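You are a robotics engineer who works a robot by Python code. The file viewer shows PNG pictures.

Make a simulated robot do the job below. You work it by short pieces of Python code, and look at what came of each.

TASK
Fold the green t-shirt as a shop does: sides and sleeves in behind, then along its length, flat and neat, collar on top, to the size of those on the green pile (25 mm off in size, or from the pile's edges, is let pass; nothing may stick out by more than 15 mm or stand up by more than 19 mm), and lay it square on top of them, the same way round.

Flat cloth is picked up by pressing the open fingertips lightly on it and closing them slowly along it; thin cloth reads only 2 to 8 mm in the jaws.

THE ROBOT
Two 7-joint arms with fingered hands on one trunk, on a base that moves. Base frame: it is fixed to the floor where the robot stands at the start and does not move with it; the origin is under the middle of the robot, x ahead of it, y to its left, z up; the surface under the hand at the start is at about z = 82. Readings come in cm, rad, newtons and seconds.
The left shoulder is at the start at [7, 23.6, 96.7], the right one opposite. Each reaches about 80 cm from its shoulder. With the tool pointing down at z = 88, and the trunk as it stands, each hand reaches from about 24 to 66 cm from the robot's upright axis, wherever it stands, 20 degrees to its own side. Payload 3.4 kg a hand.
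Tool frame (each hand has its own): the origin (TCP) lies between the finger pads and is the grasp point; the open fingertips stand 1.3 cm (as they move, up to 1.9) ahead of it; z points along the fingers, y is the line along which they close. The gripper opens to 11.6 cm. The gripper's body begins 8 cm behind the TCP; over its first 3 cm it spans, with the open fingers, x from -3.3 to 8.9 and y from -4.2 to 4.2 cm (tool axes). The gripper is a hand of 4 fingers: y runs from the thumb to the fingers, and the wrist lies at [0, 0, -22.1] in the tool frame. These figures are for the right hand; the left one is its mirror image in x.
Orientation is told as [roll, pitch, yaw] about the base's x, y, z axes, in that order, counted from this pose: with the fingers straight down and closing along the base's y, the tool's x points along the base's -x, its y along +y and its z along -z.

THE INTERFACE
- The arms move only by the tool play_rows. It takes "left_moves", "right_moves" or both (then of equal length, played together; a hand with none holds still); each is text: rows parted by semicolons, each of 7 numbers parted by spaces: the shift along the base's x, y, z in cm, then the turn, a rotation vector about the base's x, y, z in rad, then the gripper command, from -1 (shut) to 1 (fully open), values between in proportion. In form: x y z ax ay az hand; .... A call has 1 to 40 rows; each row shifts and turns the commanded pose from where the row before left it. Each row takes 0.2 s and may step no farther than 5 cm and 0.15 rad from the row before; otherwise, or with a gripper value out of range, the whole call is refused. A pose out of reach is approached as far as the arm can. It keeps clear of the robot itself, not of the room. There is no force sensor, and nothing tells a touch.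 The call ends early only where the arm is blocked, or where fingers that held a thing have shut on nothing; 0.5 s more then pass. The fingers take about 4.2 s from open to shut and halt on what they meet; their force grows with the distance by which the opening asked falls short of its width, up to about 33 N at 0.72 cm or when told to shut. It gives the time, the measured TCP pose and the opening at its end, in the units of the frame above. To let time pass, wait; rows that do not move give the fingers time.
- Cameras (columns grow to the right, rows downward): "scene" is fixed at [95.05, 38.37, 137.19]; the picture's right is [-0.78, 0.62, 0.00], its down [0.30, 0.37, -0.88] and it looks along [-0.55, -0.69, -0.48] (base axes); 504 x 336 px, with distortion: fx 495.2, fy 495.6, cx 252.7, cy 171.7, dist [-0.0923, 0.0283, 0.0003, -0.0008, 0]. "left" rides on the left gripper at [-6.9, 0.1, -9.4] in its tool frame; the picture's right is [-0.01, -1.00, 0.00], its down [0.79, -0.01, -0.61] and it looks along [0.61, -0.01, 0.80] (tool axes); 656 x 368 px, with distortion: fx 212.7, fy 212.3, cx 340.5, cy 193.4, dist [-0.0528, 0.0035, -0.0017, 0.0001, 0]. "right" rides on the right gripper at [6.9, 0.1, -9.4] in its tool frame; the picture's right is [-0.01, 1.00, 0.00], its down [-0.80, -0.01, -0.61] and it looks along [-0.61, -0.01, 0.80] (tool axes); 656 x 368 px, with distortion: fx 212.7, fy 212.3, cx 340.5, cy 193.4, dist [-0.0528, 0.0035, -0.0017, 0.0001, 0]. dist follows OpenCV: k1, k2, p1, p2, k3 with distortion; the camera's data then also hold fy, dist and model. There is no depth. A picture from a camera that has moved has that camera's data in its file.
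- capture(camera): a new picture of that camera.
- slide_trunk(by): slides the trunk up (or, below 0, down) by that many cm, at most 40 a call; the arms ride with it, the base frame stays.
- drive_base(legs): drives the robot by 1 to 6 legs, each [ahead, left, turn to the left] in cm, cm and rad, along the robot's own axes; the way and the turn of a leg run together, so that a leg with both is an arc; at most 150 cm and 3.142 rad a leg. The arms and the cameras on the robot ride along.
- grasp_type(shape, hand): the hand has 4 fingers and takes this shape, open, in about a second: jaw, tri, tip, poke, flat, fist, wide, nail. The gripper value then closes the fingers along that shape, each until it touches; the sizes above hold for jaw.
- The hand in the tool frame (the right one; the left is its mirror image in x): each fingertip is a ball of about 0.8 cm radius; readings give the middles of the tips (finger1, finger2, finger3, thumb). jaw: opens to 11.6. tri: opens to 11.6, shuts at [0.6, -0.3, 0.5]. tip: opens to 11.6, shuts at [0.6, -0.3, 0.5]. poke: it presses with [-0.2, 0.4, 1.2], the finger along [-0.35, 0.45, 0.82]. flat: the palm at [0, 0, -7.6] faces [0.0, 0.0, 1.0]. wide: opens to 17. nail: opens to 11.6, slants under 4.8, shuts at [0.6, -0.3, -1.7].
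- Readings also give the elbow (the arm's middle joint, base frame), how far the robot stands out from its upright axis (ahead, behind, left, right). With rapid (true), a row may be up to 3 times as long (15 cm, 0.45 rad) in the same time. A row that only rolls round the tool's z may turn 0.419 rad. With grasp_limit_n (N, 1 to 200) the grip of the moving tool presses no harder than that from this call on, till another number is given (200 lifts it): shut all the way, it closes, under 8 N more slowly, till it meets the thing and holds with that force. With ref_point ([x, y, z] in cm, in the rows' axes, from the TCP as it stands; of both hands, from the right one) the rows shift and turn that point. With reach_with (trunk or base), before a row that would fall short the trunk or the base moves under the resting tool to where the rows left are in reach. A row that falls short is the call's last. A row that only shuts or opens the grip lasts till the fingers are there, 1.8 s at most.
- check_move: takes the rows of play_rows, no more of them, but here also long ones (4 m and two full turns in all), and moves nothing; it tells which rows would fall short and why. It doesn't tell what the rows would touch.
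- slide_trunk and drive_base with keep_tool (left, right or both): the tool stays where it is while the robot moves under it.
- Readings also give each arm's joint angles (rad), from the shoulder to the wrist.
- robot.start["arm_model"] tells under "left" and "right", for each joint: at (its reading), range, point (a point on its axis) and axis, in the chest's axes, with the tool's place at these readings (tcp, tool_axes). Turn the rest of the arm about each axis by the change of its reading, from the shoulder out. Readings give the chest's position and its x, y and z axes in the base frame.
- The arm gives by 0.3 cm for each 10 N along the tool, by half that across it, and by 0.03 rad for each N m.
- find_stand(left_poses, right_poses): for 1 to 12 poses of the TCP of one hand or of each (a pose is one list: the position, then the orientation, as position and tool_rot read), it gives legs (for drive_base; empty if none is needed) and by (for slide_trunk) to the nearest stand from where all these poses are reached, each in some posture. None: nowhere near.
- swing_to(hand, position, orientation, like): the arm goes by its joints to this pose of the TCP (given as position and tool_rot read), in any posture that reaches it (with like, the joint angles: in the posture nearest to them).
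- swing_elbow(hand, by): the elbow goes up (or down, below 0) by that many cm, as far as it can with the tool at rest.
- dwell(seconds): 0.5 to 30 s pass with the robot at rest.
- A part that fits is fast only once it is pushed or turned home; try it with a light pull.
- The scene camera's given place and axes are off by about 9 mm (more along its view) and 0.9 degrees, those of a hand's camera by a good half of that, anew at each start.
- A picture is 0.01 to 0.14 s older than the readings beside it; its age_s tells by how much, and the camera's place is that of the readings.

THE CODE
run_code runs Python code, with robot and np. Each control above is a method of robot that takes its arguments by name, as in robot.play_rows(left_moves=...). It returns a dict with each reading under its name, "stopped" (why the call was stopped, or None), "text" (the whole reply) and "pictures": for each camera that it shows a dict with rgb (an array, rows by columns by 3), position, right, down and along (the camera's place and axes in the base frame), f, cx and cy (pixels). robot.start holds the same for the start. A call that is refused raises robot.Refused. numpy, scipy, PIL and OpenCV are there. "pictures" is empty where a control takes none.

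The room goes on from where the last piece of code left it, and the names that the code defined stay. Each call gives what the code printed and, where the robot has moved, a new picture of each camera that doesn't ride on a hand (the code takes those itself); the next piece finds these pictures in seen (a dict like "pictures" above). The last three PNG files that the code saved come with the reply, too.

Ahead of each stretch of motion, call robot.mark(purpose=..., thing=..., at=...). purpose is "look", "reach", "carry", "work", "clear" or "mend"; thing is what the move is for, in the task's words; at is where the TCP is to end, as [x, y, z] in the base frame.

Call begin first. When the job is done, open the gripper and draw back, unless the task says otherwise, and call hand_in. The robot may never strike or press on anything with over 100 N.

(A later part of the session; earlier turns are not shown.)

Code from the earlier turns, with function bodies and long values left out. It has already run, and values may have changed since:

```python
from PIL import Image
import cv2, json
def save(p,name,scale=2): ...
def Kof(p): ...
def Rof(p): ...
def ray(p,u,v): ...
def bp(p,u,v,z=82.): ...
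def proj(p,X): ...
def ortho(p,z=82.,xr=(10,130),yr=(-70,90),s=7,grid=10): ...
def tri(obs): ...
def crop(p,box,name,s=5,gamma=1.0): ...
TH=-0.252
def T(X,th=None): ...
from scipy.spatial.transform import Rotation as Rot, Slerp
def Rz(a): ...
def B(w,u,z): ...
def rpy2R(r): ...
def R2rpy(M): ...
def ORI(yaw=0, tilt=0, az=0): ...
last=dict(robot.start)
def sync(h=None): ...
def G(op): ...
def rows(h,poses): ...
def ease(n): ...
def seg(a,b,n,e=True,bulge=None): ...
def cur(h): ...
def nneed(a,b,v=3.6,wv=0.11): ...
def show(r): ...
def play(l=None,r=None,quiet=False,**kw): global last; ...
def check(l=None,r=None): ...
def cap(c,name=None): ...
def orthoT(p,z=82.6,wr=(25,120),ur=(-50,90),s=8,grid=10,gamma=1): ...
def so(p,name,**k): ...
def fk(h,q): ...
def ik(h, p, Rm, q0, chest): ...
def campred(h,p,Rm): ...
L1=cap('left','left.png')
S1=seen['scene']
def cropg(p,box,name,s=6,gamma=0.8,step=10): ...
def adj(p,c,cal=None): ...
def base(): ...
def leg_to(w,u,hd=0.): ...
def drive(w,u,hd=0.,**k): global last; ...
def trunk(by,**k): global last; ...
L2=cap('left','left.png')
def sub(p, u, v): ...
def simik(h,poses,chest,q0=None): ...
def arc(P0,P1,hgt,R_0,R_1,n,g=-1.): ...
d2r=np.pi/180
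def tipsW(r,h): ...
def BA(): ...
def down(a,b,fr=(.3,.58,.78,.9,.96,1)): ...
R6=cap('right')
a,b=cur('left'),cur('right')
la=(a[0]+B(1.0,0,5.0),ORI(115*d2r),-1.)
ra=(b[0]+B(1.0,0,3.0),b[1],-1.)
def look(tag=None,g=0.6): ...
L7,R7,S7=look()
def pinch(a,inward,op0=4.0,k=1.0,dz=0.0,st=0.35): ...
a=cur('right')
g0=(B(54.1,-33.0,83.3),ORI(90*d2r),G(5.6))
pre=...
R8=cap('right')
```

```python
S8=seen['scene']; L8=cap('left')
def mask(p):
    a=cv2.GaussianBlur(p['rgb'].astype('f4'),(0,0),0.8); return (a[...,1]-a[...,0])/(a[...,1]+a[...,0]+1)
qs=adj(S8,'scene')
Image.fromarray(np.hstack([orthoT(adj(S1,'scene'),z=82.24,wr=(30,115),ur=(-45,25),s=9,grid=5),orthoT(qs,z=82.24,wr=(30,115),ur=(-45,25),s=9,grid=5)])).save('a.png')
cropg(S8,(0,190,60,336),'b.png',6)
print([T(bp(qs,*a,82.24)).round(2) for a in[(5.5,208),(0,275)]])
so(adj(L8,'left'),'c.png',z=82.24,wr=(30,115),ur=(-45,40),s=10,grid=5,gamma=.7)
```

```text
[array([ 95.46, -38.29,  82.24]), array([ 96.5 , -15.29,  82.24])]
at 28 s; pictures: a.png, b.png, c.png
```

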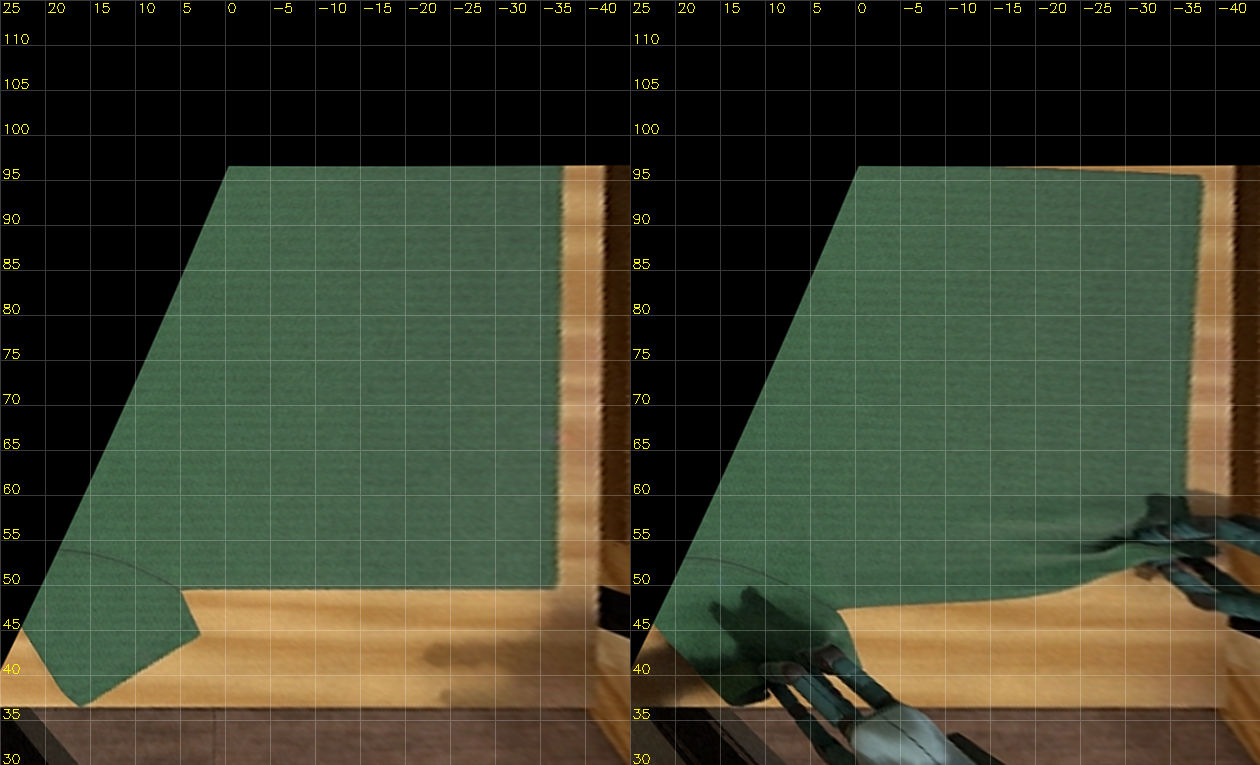

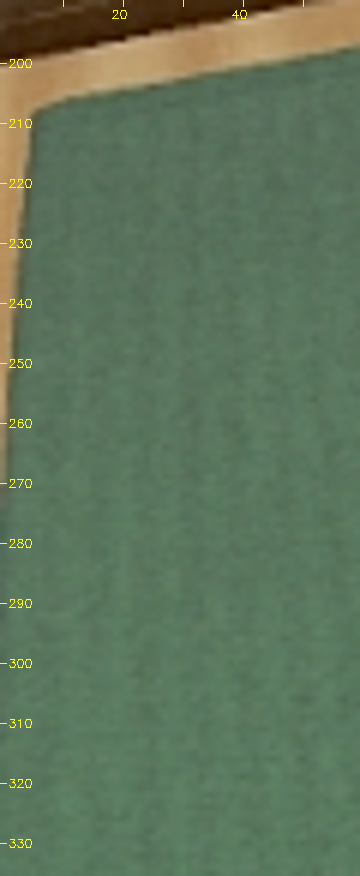

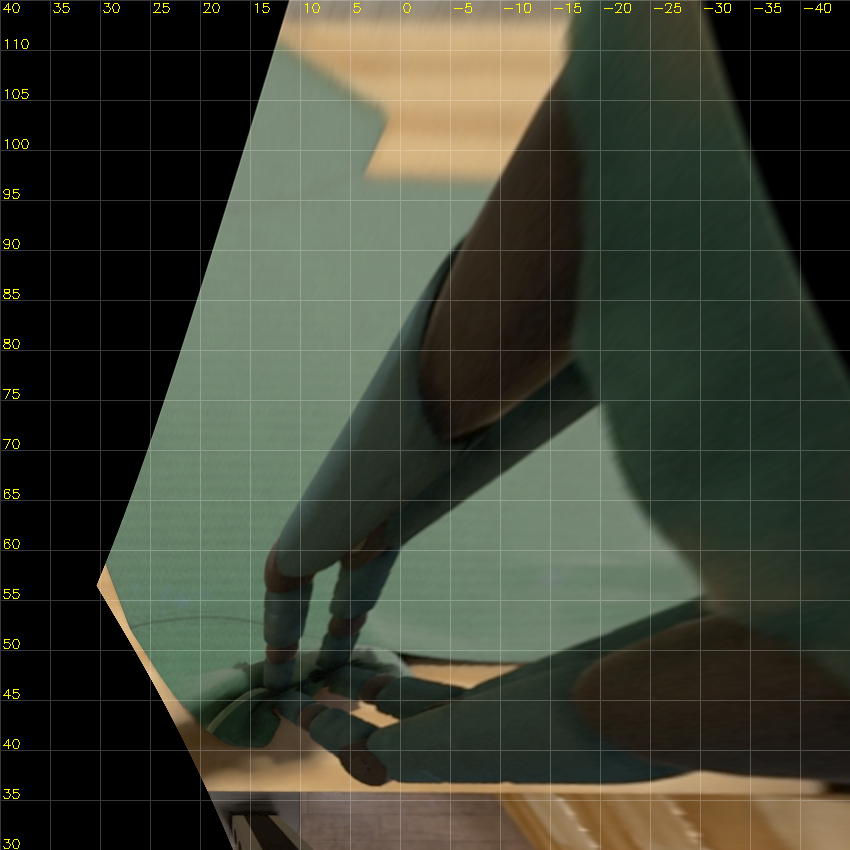

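```python
a,b=cur('left'),cur('right')
la=(B(41.8,12.8,97),ORI(105*d2r),-1.); ra=(B(50.5,-33,88.5),b[1],-1.)
pl,pr=seg(a,la,8),seg(b,ra,8,bulge=[0,0,1.0]); 
t=robot.check_move(left_moves=rows('left',pl),right_moves=rows('right',pr))['text']; print(t.split('\n')[0])
assert 'every row' in t
robot.mark(purpose='work',thing='lift the near side of the green t-shirt and draw it into reach',at=la[0].round(1).tolist())
play(pl,pr); L9,R9,S9=look()
```

```text
every row is in reach
t 29.9 stopped None base [12.82, -7.49, -0.25] chest z 96.66
  left T [41.82 12.8  96.99] cmd [41.8 12.8 97. ] rot [0.003, 0.002, 1.579] open 1.36 q [2.667, 0.949, -1.855, 2.203, -0.705, 1.719, 1.489] elb [ 30.  40. 112.]
  right T [ 50.5  -33.05  88.51] cmd [ 50.5 -33.   88.5] rot [0.002, 0.0, 1.314] open 1.33 q [-0.264, 1.993, 0.609, 2.133, -1.061, 1.606, 0.759] elb [ 27. -52. 108.]
at 30 s; pictures: scene, left.png, right.png, scene.png
```

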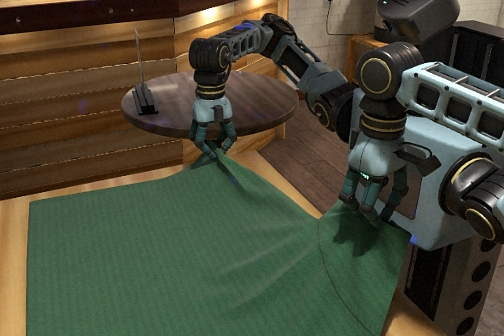

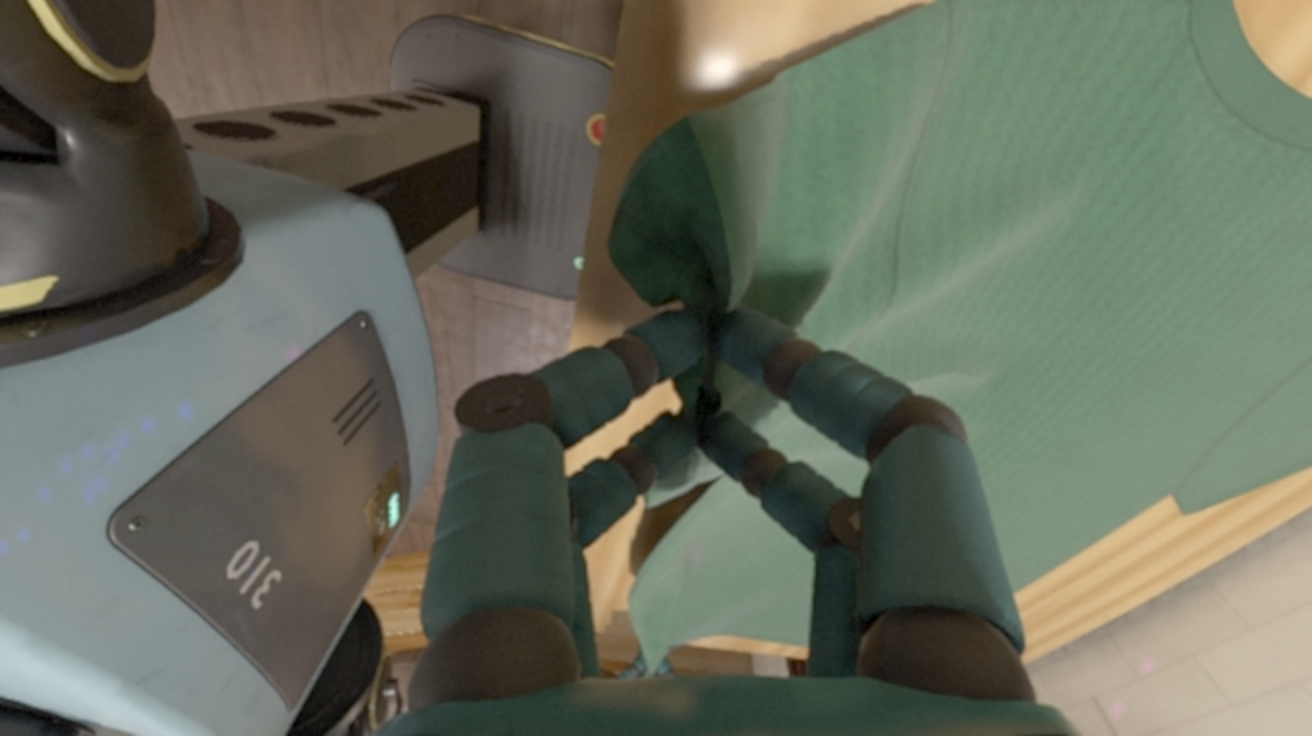

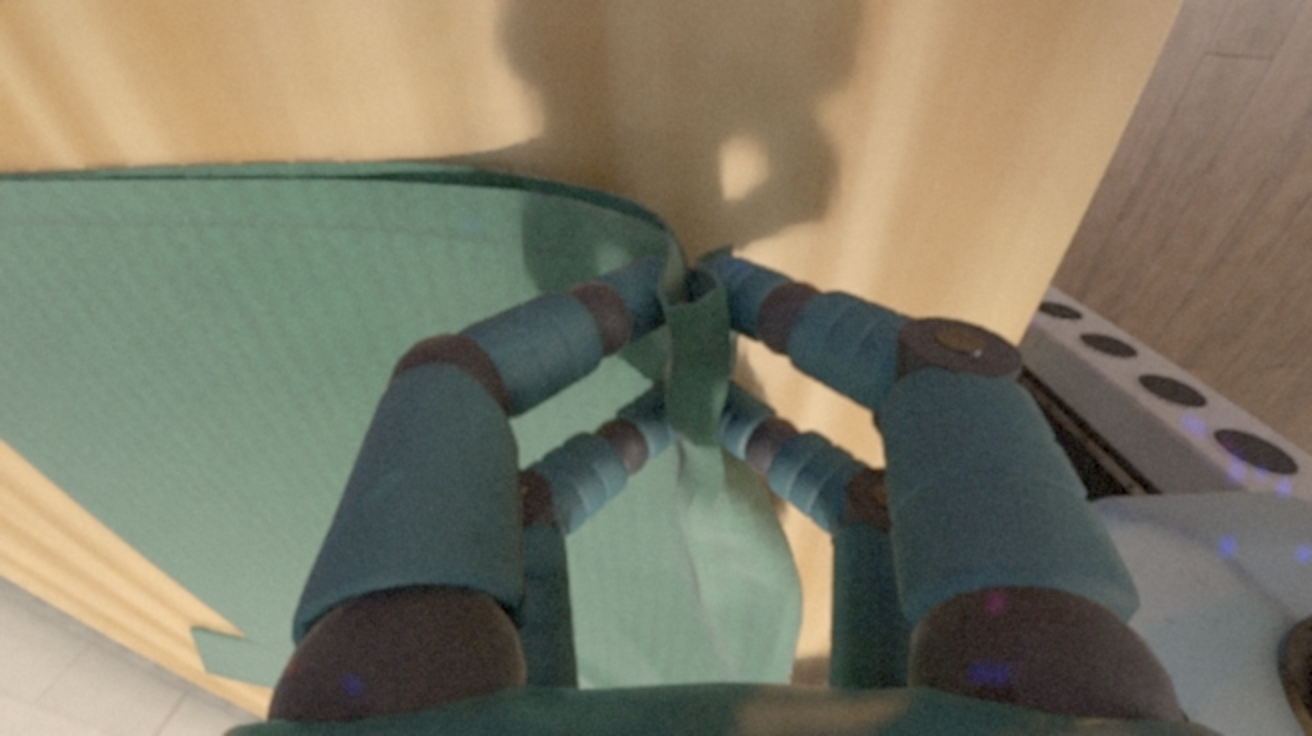

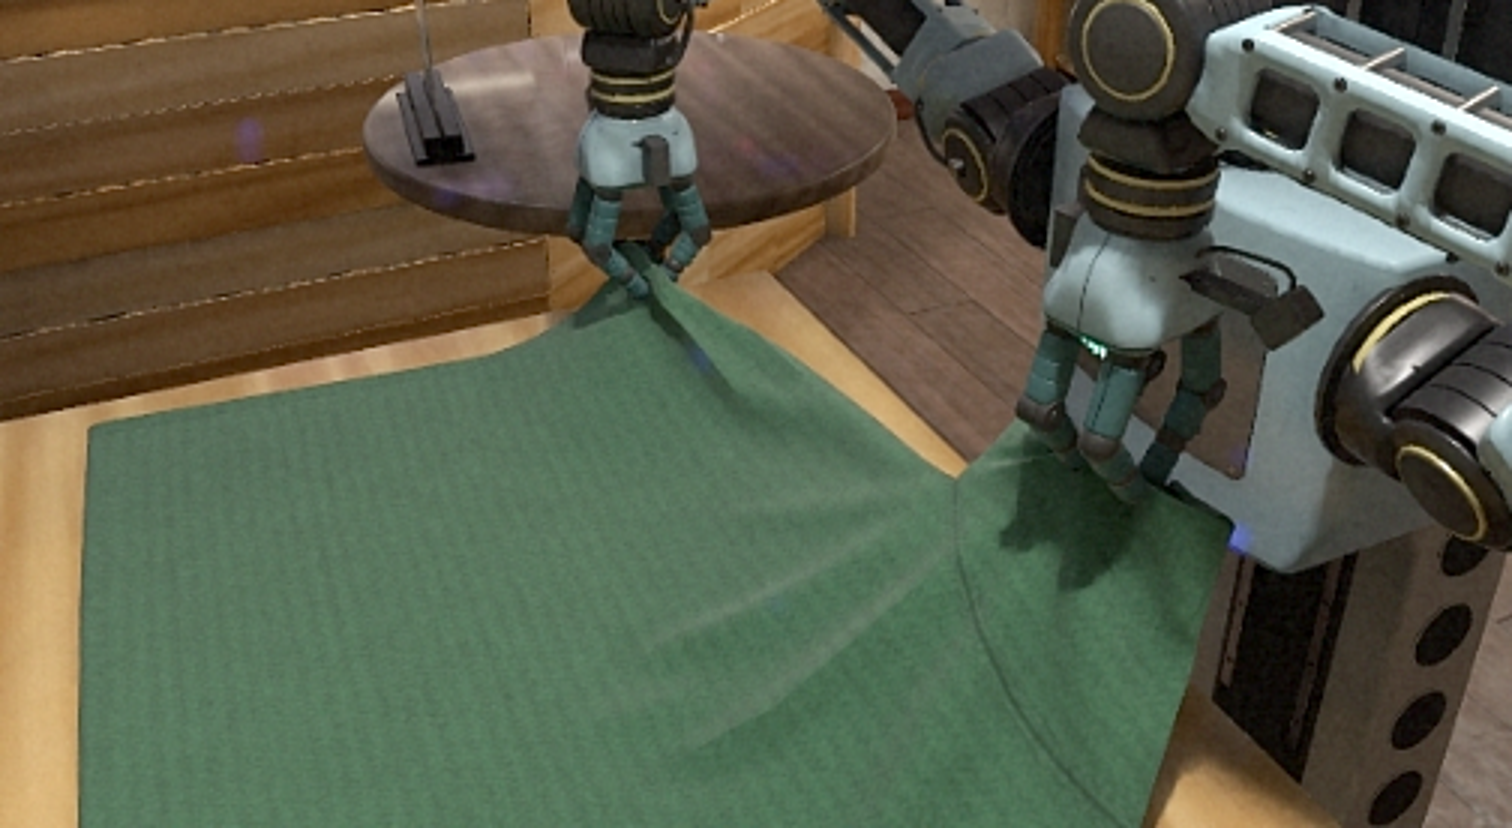

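```python
def greenedge(p,c,z,wr,ur,s=20):
    q=adj(p,c); im=orthoT(q,z=z,wr=wr,ur=ur,s=s,grid=0).astype('f4'); return (im[...,1]-im[...,0])/(im[...,1]+im[...,0]+1)
def scanw(p,c,u,w0,w1,z=82.24):
    ws=np.linspace(w0,w1,int(abs(w1-w0)*20)); X=np.array([B(w,u,z) for w in ws]); a,b=proj(adj(p,c),X)
    v=cv2.remap(p['rgb'].astype('f4'),a.astype('f4')[None],b.astype('f4')[None],cv2.INTER_LINEAR)[0]
    r=v[:,0]; th=(r[:10].mean()+r[-10:].mean())/2; i=np.argmax((r>th)!=(r[0]>th)); return round(ws[i],2)
def scanu(p,c,w,u0,u1,z=82.24):
    us=np.linspace(u0,u1,int(abs(u1-u0)*20)); X=np.array([B(w,u,z) for u in us]); a,b=proj(adj(p,c),X)
    v=cv2.remap(p['rgb'].astype('f4'),a.astype('f4')[None],b.astype('f4')[None],cv2.INTER_LINEAR)[0]
    r=v[:,0]; th=(r[:10].mean()+r[-10:].mean())/2; i=np.argmax((r>th)!=(r[0]>th)); return round(us[i],2)
print('far edge',[(u,scanw(S9,'scene',u,86,94)) for u in(-35,-25,-15,-5)])
print('hem',[(w,scanu(S9,'scene',w,-34,-41)) for w in(88,80,70,62)],'orig',[(w,scanu(S1,'scene',w,-34,-41)) for w in(95,88,80,70,52)])
print('pitF',T(bp(adj(L9,'left'),585.5,248,82.24)),T(bp(adj(L9,'left'),591,257,82.24)))
so(adj(L9,'left'),'c.png',z=82.24,wr=(30,115),ur=(-45,40),s=10,grid=5,gamma=.7)
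print('pile', [scanu(L1,'left',w,72,80,85.0) for w in(55,65,75)],[scanu(L2,'left',w,72,79,85.0) for w in(52,65,75)],[scanu(L1,'left',w,53,45,84.) for w in(50,58,65,75)],[scanu(L2,'left',w,53,45,82.5) for w in(72,76)])
print('pile near',[scanw(L1,'left',u,50,44,84.5) for u in(52,55)],[scanw(L2,'left',u,50,44,83.5) for u in(55,65,73)],'far',[scanw(L1,'left',u,77,86,84.3) for u in(51,53,56.8,64,71.5,75,77)])
so(adj(L1,'left'),'a.png',z=84.8,wr=(40,90),ur=(40,85),s=16,grid=5)
so(adj(L2,'left'),'b.png',z=84.8,wr=(40,90),ur=(40,85),s=16,grid=5)
```

```text
far edge [(-35, np.float64(90.98)), (-25, np.float64(91.69)), (-15, np.float64(92.29)), (-5, np.float64(92.74))]
hem [(88, np.float64(-39.04)), (80, np.float64(-38.28)), (70, np.float64(-37.47)), (62, np.float64(-36.87))] orig [(95, np.float64(-37.53)), (88, np.float64(-37.37)), (80, np.float64(-37.27)), (70, np.float64(-37.22)), (52, np.float64(-36.97))]
pitF [93.92157109  2.64799442 82.24      ] [98.28305156  0.737502   82.24      ]
pile [np.float64(72.25), np.float64(77.64), np.float64(78.24)] [np.float64(77.79), np.float64(78.24), np.float64(78.65)] [np.float64(49.48), np.float64(49.73), np.float64(49.28), np.float64(48.87)] [np.float64(48.97), np.float64(48.92)]
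pile near [np.float64(46.87), np.float64(46.92)] [np.float64(46.87), np.float64(46.67), np.float64(46.62)] far [np.float64(81.27), np.float64(81.68), np.float64(83.54), np.float64(81.88), np.float64(83.03), np.float64(81.02), np.float64(80.77)]
at 30 s; pictures: c.png, a.png, b.png
```

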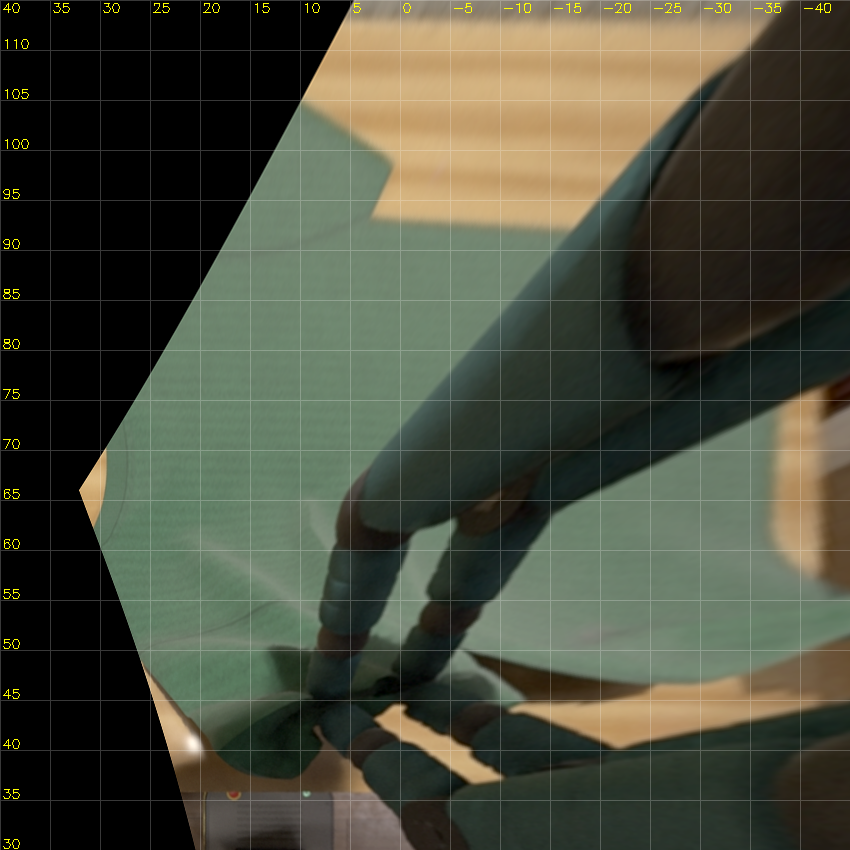

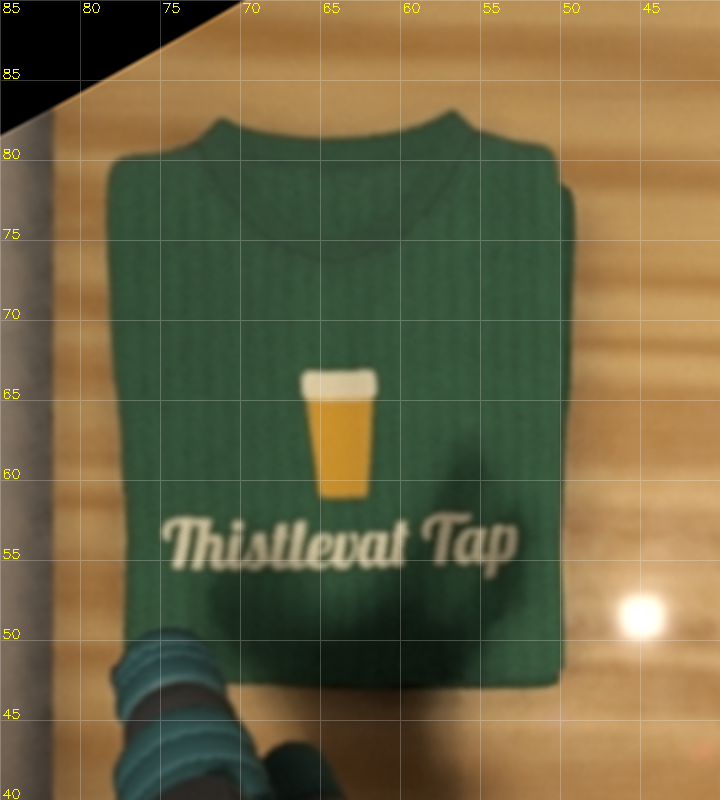

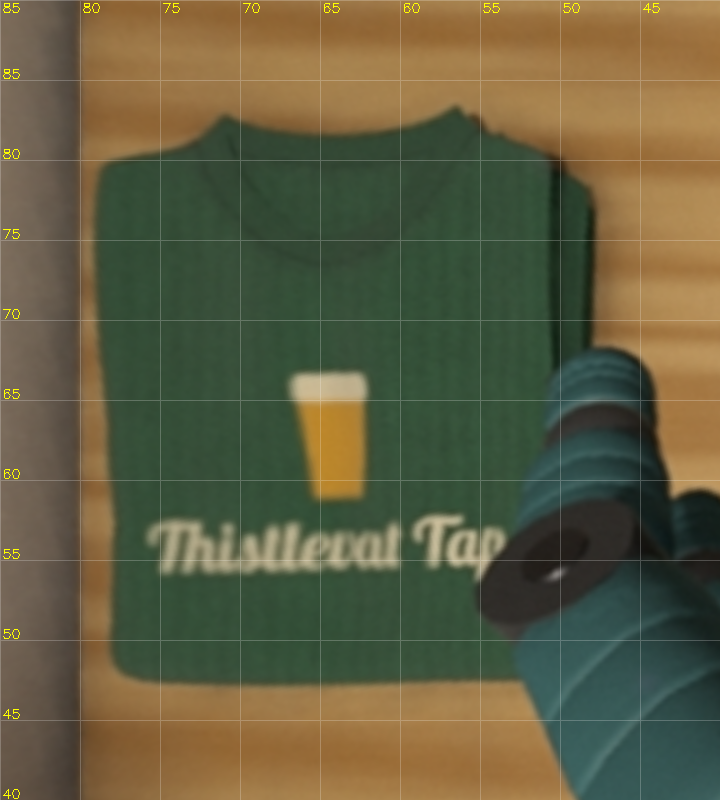

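```python
def foldarc(a,end,Rend,wf,rmax,n,z0=82.6):
    # a: current pose; end: table-frame end point; circle about the fold line at w=wf
    p=T(a[0]); a0=np.arctan2(p[2]-z0,p[0]-wf); r0=np.hypot(p[2]-z0,p[0]-wf)
    a1=np.arctan2(end[2]-z0,end[0]-wf); r1=np.hypot(end[2]-z0,end[0]-wf)
    sl=Slerp([0,1],Rot.from_matrix([a[1],Rend])); out=[]
    for t in ease(n):
        an=a0+(a1-a0)*t; r=r0+(r1-r0)*t; r=r+(rmax-(r0+r1)/2)*np.sin(np.pi*t)
        out.append((B(wf+r*np.cos(an),p[1]+(end[1]-p[1])*t,z0+r*np.sin(an)),sl(min(t,1)).as_matrix(),-1.))
    return out
pl=foldarc(cur('left'),(71.2,12.3,84.3),ORI(57*d2r),55.5,15.2,14)
pr=foldarc(cur('right'),(56.9,-33.2,84.3),ORI(86.7*d2r),52.7,5.3,14)
for x,y in zip(pl,pr): print(T(x[0]).round(1),T(y[0]).round(1),np.linalg.norm(x[0]-y[0]).round(1))
def ok(pl,pr):
    a={}
    if pl: a['left_moves']=rows('left',pl)
    if pr: a['right_moves']=rows('right',pr)
    t=robot.check_move(**a)['text']
    if 'every row is in reach' not in t: print(t); raise Exception('reach')
ok(pl,pr)
robot.mark(purpose='work',thing='fold the near side and sleeve of the green t-shirt in',at=pl[-1][0].round(1).tolist())
play(pl,pr); L10,R10,S10=look()
```

```text
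[43.5 12.8 97.8] [ 50.9 -33.   88.5] 47.3
[45.8 12.8 98.6] [ 51.4 -33.   88.6] 47.2
[48.5 12.7 99.1] [ 52.1 -33.   88.5] 47.1
[51.5 12.7 99.3] [ 52.8 -33.   88.4] 47.0
[54.7 12.6 98.9] [ 53.5 -33.1  88.2] 47.0
[57.8 12.6 98.1] [ 54.2 -33.1  87.9] 47.0
[60.7 12.6 96.9] [ 54.8 -33.1  87.5] 47.0
[63.4 12.5 95.3] [ 55.4 -33.1  87. ] 47.1
[65.7 12.5 93.5] [ 55.9 -33.1  86.4] 47.2
[67.6 12.4 91.5] [ 56.3 -33.2  85.9] 47.3
[69.  12.4 89.4] [ 56.5 -33.2  85.4] 47.4
[70.1 12.3 87.5] [ 56.7 -33.2  85. ] 47.5
[70.8 12.3 85.7] [ 56.8 -33.2  84.6] 47.6
[71.2 12.3 84.3] [ 56.9 -33.2  84.3] 47.7
t 33.4 stopped None base [12.82, -7.49, -0.25] chest z 96.58
  left T [71.17 12.3  84.35] cmd [71.2 12.3 84.3] rot [0.0, 0.004, 0.742] open 1.36 q [1.976, 0.433, -1.936, 1.152, -1.161, 1.557, 0.072] elb [ 45.  29. 106.]
  right T [ 56.87 -33.25  84.42] cmd [ 56.9 -33.2  84.3] rot [0.0, 0.0, 1.265] open 1.33 q [-0.494, 2.168, 0.6, 1.939, -1.077, 1.41, 0.7] elb [ 31. -49. 110.]
at 34 s; pictures: scene, left.png, right.png, scene.png
```

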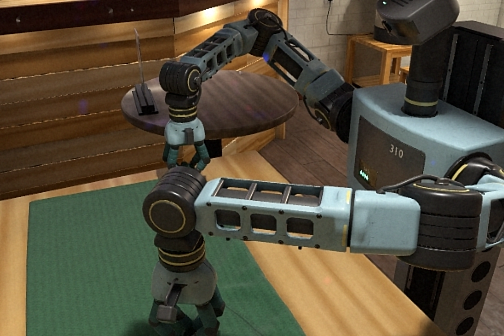

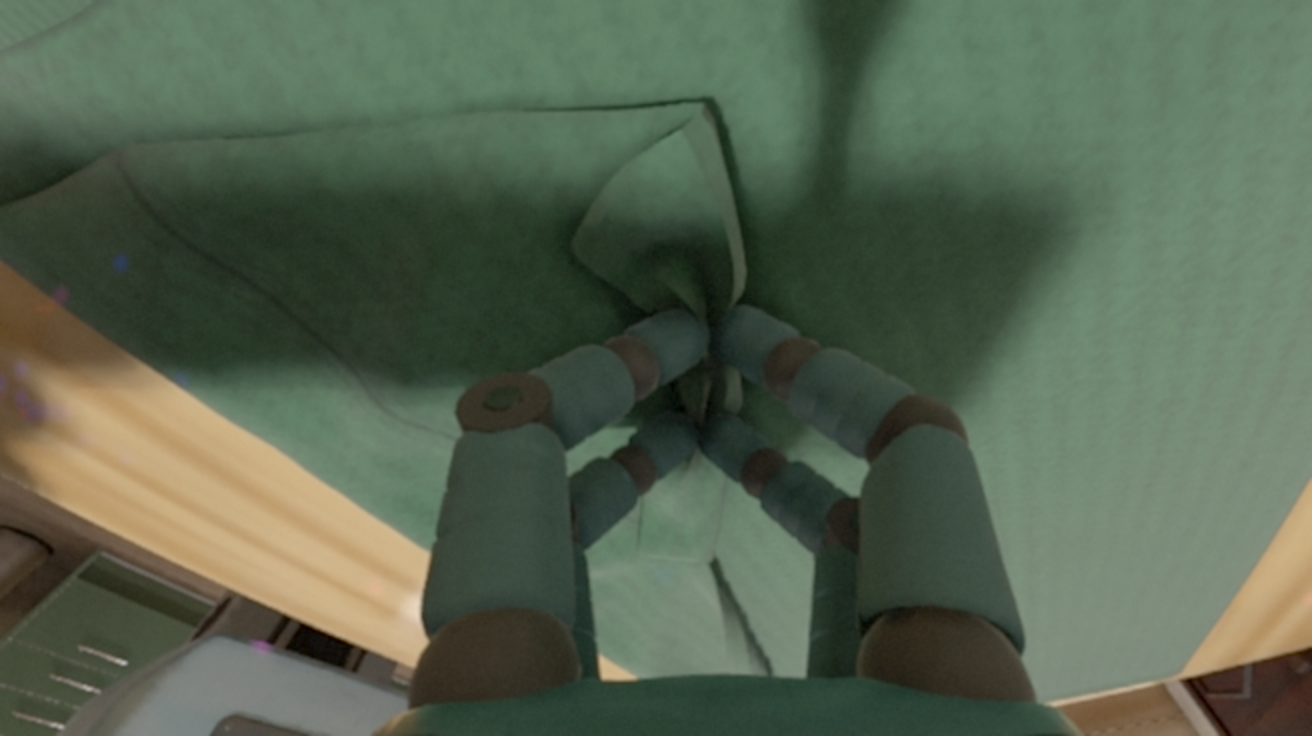

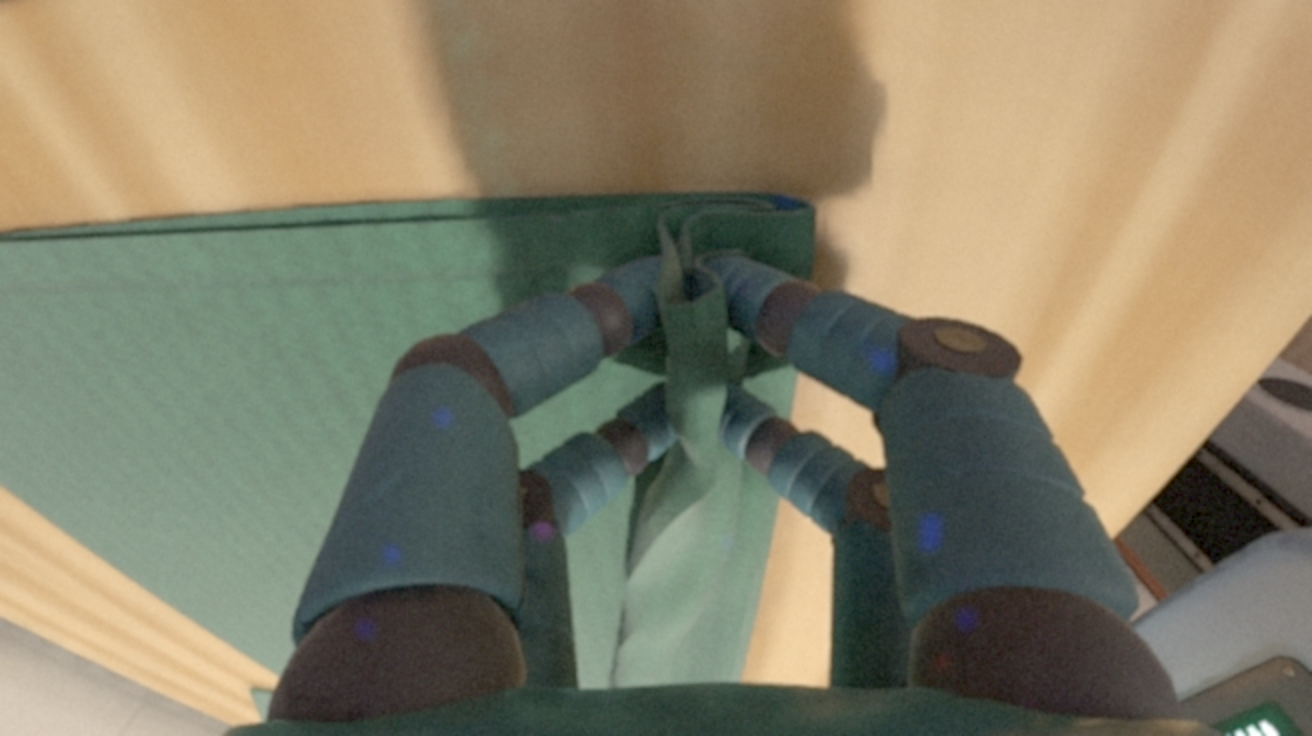

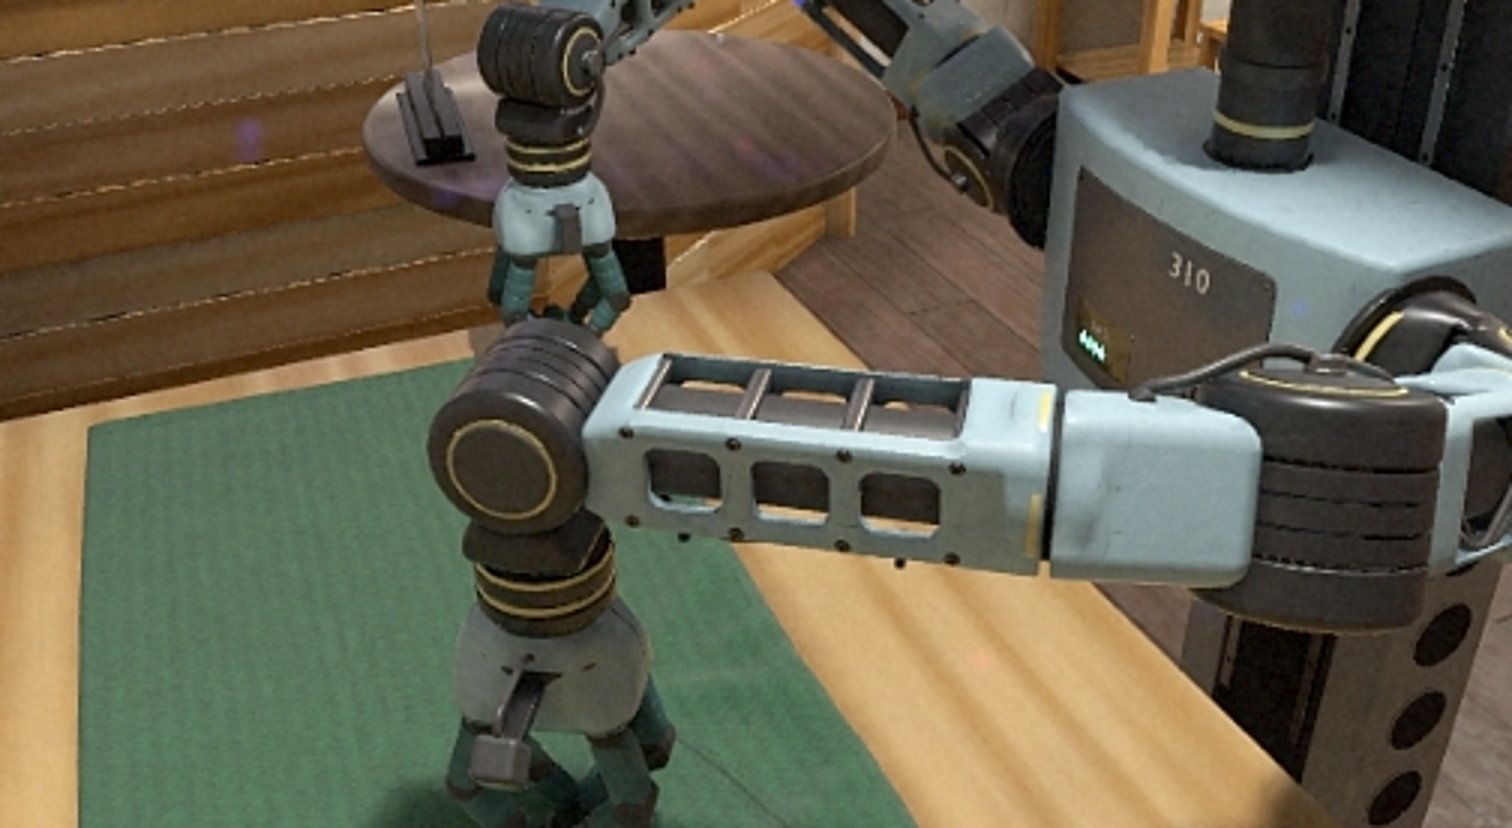

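```python
print('far edge',[(u,scanw(S10,'scene',u,86,94)) for u in(-35,-25,-15,-5)])
print('fold S',[(u,scanw(S10,'scene',u,58,50,82.6)) for u in(-2,3,8,12,16)])
print('fold R',[(u,scanw(R10,'right',u,55,49,82.6)) for u in(-36,-31.5,-24,-20,-15)])
print('fold L',[(u,scanw(L10,'left',u,59,51,82.6)) for u in(3,8,15,22,27)])
so(adj(L10,'left'),'a.png',z=82.6,wr=(45,95),ur=(-15,40),s=18,grid=5,gamma=.7)
so(adj(R10,'right'),'b.png',z=82.6,wr=(45,75),ur=(-42,-5),s=25,grid=5,gamma=.7)
```

```text
far edge [(-35, np.float64(90.98)), (-25, np.float64(91.69)), (-15, np.float64(92.29)), (-5, np.float64(92.74))]
fold S [(-2, np.float64(54.73)), (3, np.float64(54.98)), (8, np.float64(55.08)), (12, np.float64(55.03)), (16, np.float64(55.13))]
fold R [(-36, np.float64(53.54)), (-31.5, np.float64(54.8)), (-24, np.float64(52.33)), (-20, np.float64(50.66)), (-15, np.float64(49.91))]
fold L [(3, np.float64(58.7)), (8, np.float64(51.35)), (15, np.float64(53.87)), (22, np.float64(54.02)), (27, np.float64(54.12))]
at 34 s; pictures: a.png, b.png
```

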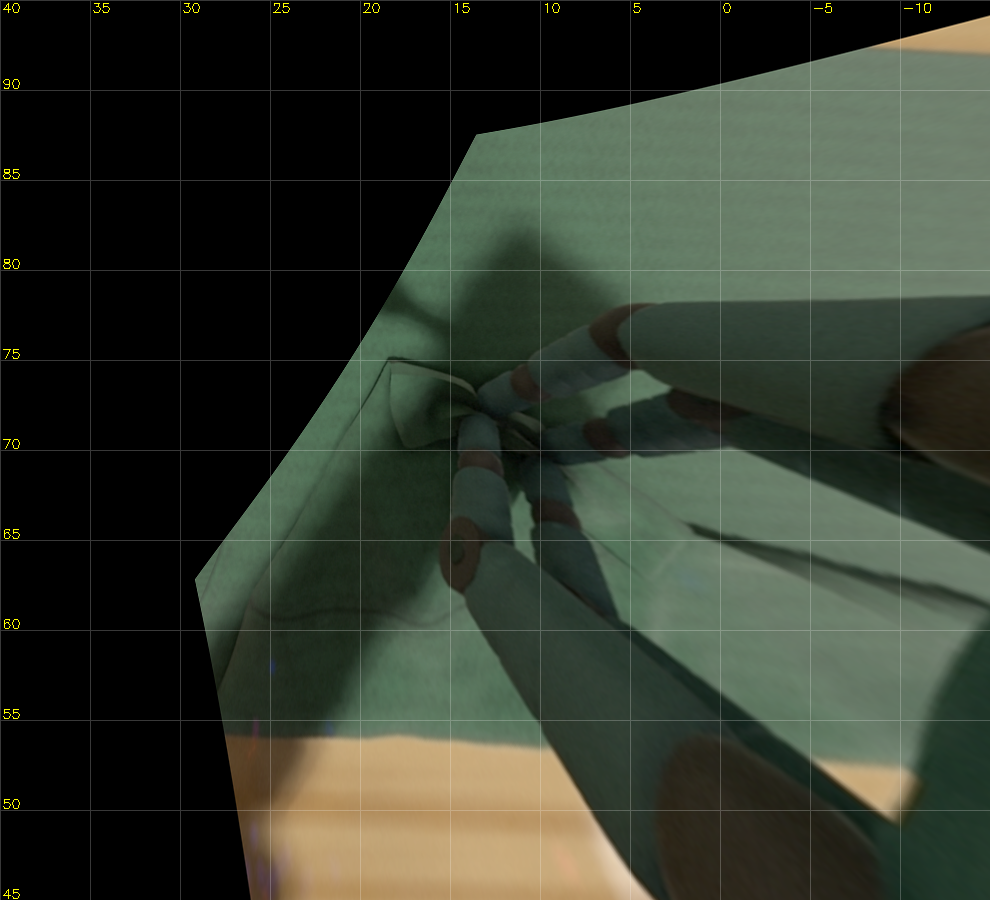

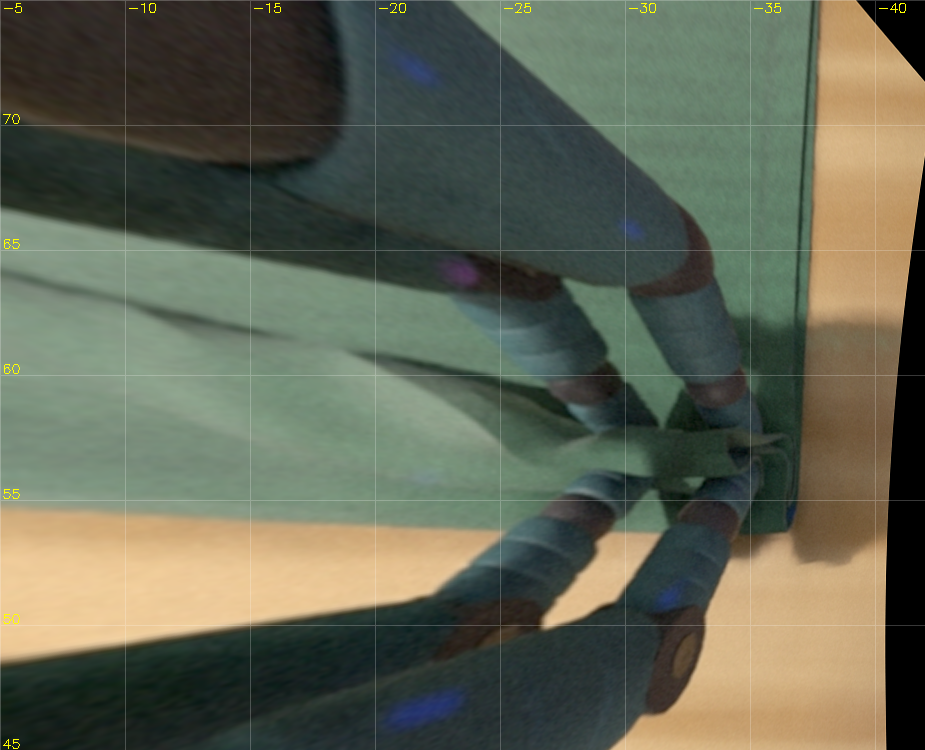

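```python
def brush(a,d,az,L=6.0,op=3.0,tilt=0.15,rise=3.0):
    d=np.array(d,float); out=[]
    prof=[(.08,.6,0),(.17,1.2,0),(.27,1.8,0),(.38,2.4,0),(.5,3,0),(.64,3,0),(.78,3,0),(.9,3,.1),(1,3,.4),(1.05,3,1)]
    for s,o,zz in prof:
        t=tilt*min(s,1); Rt=Rot.from_rotvec(Rz(TH+az)@np.array([0,-1.,0])*t).as_matrix()
        out.append((a[0]+B(*(d*L*s),2.3*t+rise*zz),Rt@a[1],G(max(o,1.3)*op/3)))
    return out
pl=brush(cur('left'),[.84,-.54],-0.57); pr=brush(cur('right'),[1,-.058],-0.058,tilt=0.0)
ok(pl,pr)
robot.mark(purpose='clear',thing='near flap of the green t-shirt',at=pl[-1][0].round(1).tolist())
play(pl,pr); L11,R11,S11=look()
```

```text
t 37.5 stopped None base [12.82, -7.49, -0.25] chest z 96.58
  left T [76.5   8.86 87.62] cmd [76.49  8.9  87.64] rot [-0.148, 0.0, 0.744] open 2.99 q [1.948, 0.272, -1.871, 0.866, -1.169, 1.511, -0.021] elb [ 46.  24. 106.]
  right T [ 63.22 -33.62  87.33] cmd [ 63.2  -33.57  87.3 ] rot [0.002, 0.0, 1.265] open 2.81 q [-0.637, 2.356, 0.677, 1.604, -0.967, 1.443, 0.545] elb [ 35. -46. 112.]
at 37 s; pictures: scene, left.png, right.png, scene.png
```

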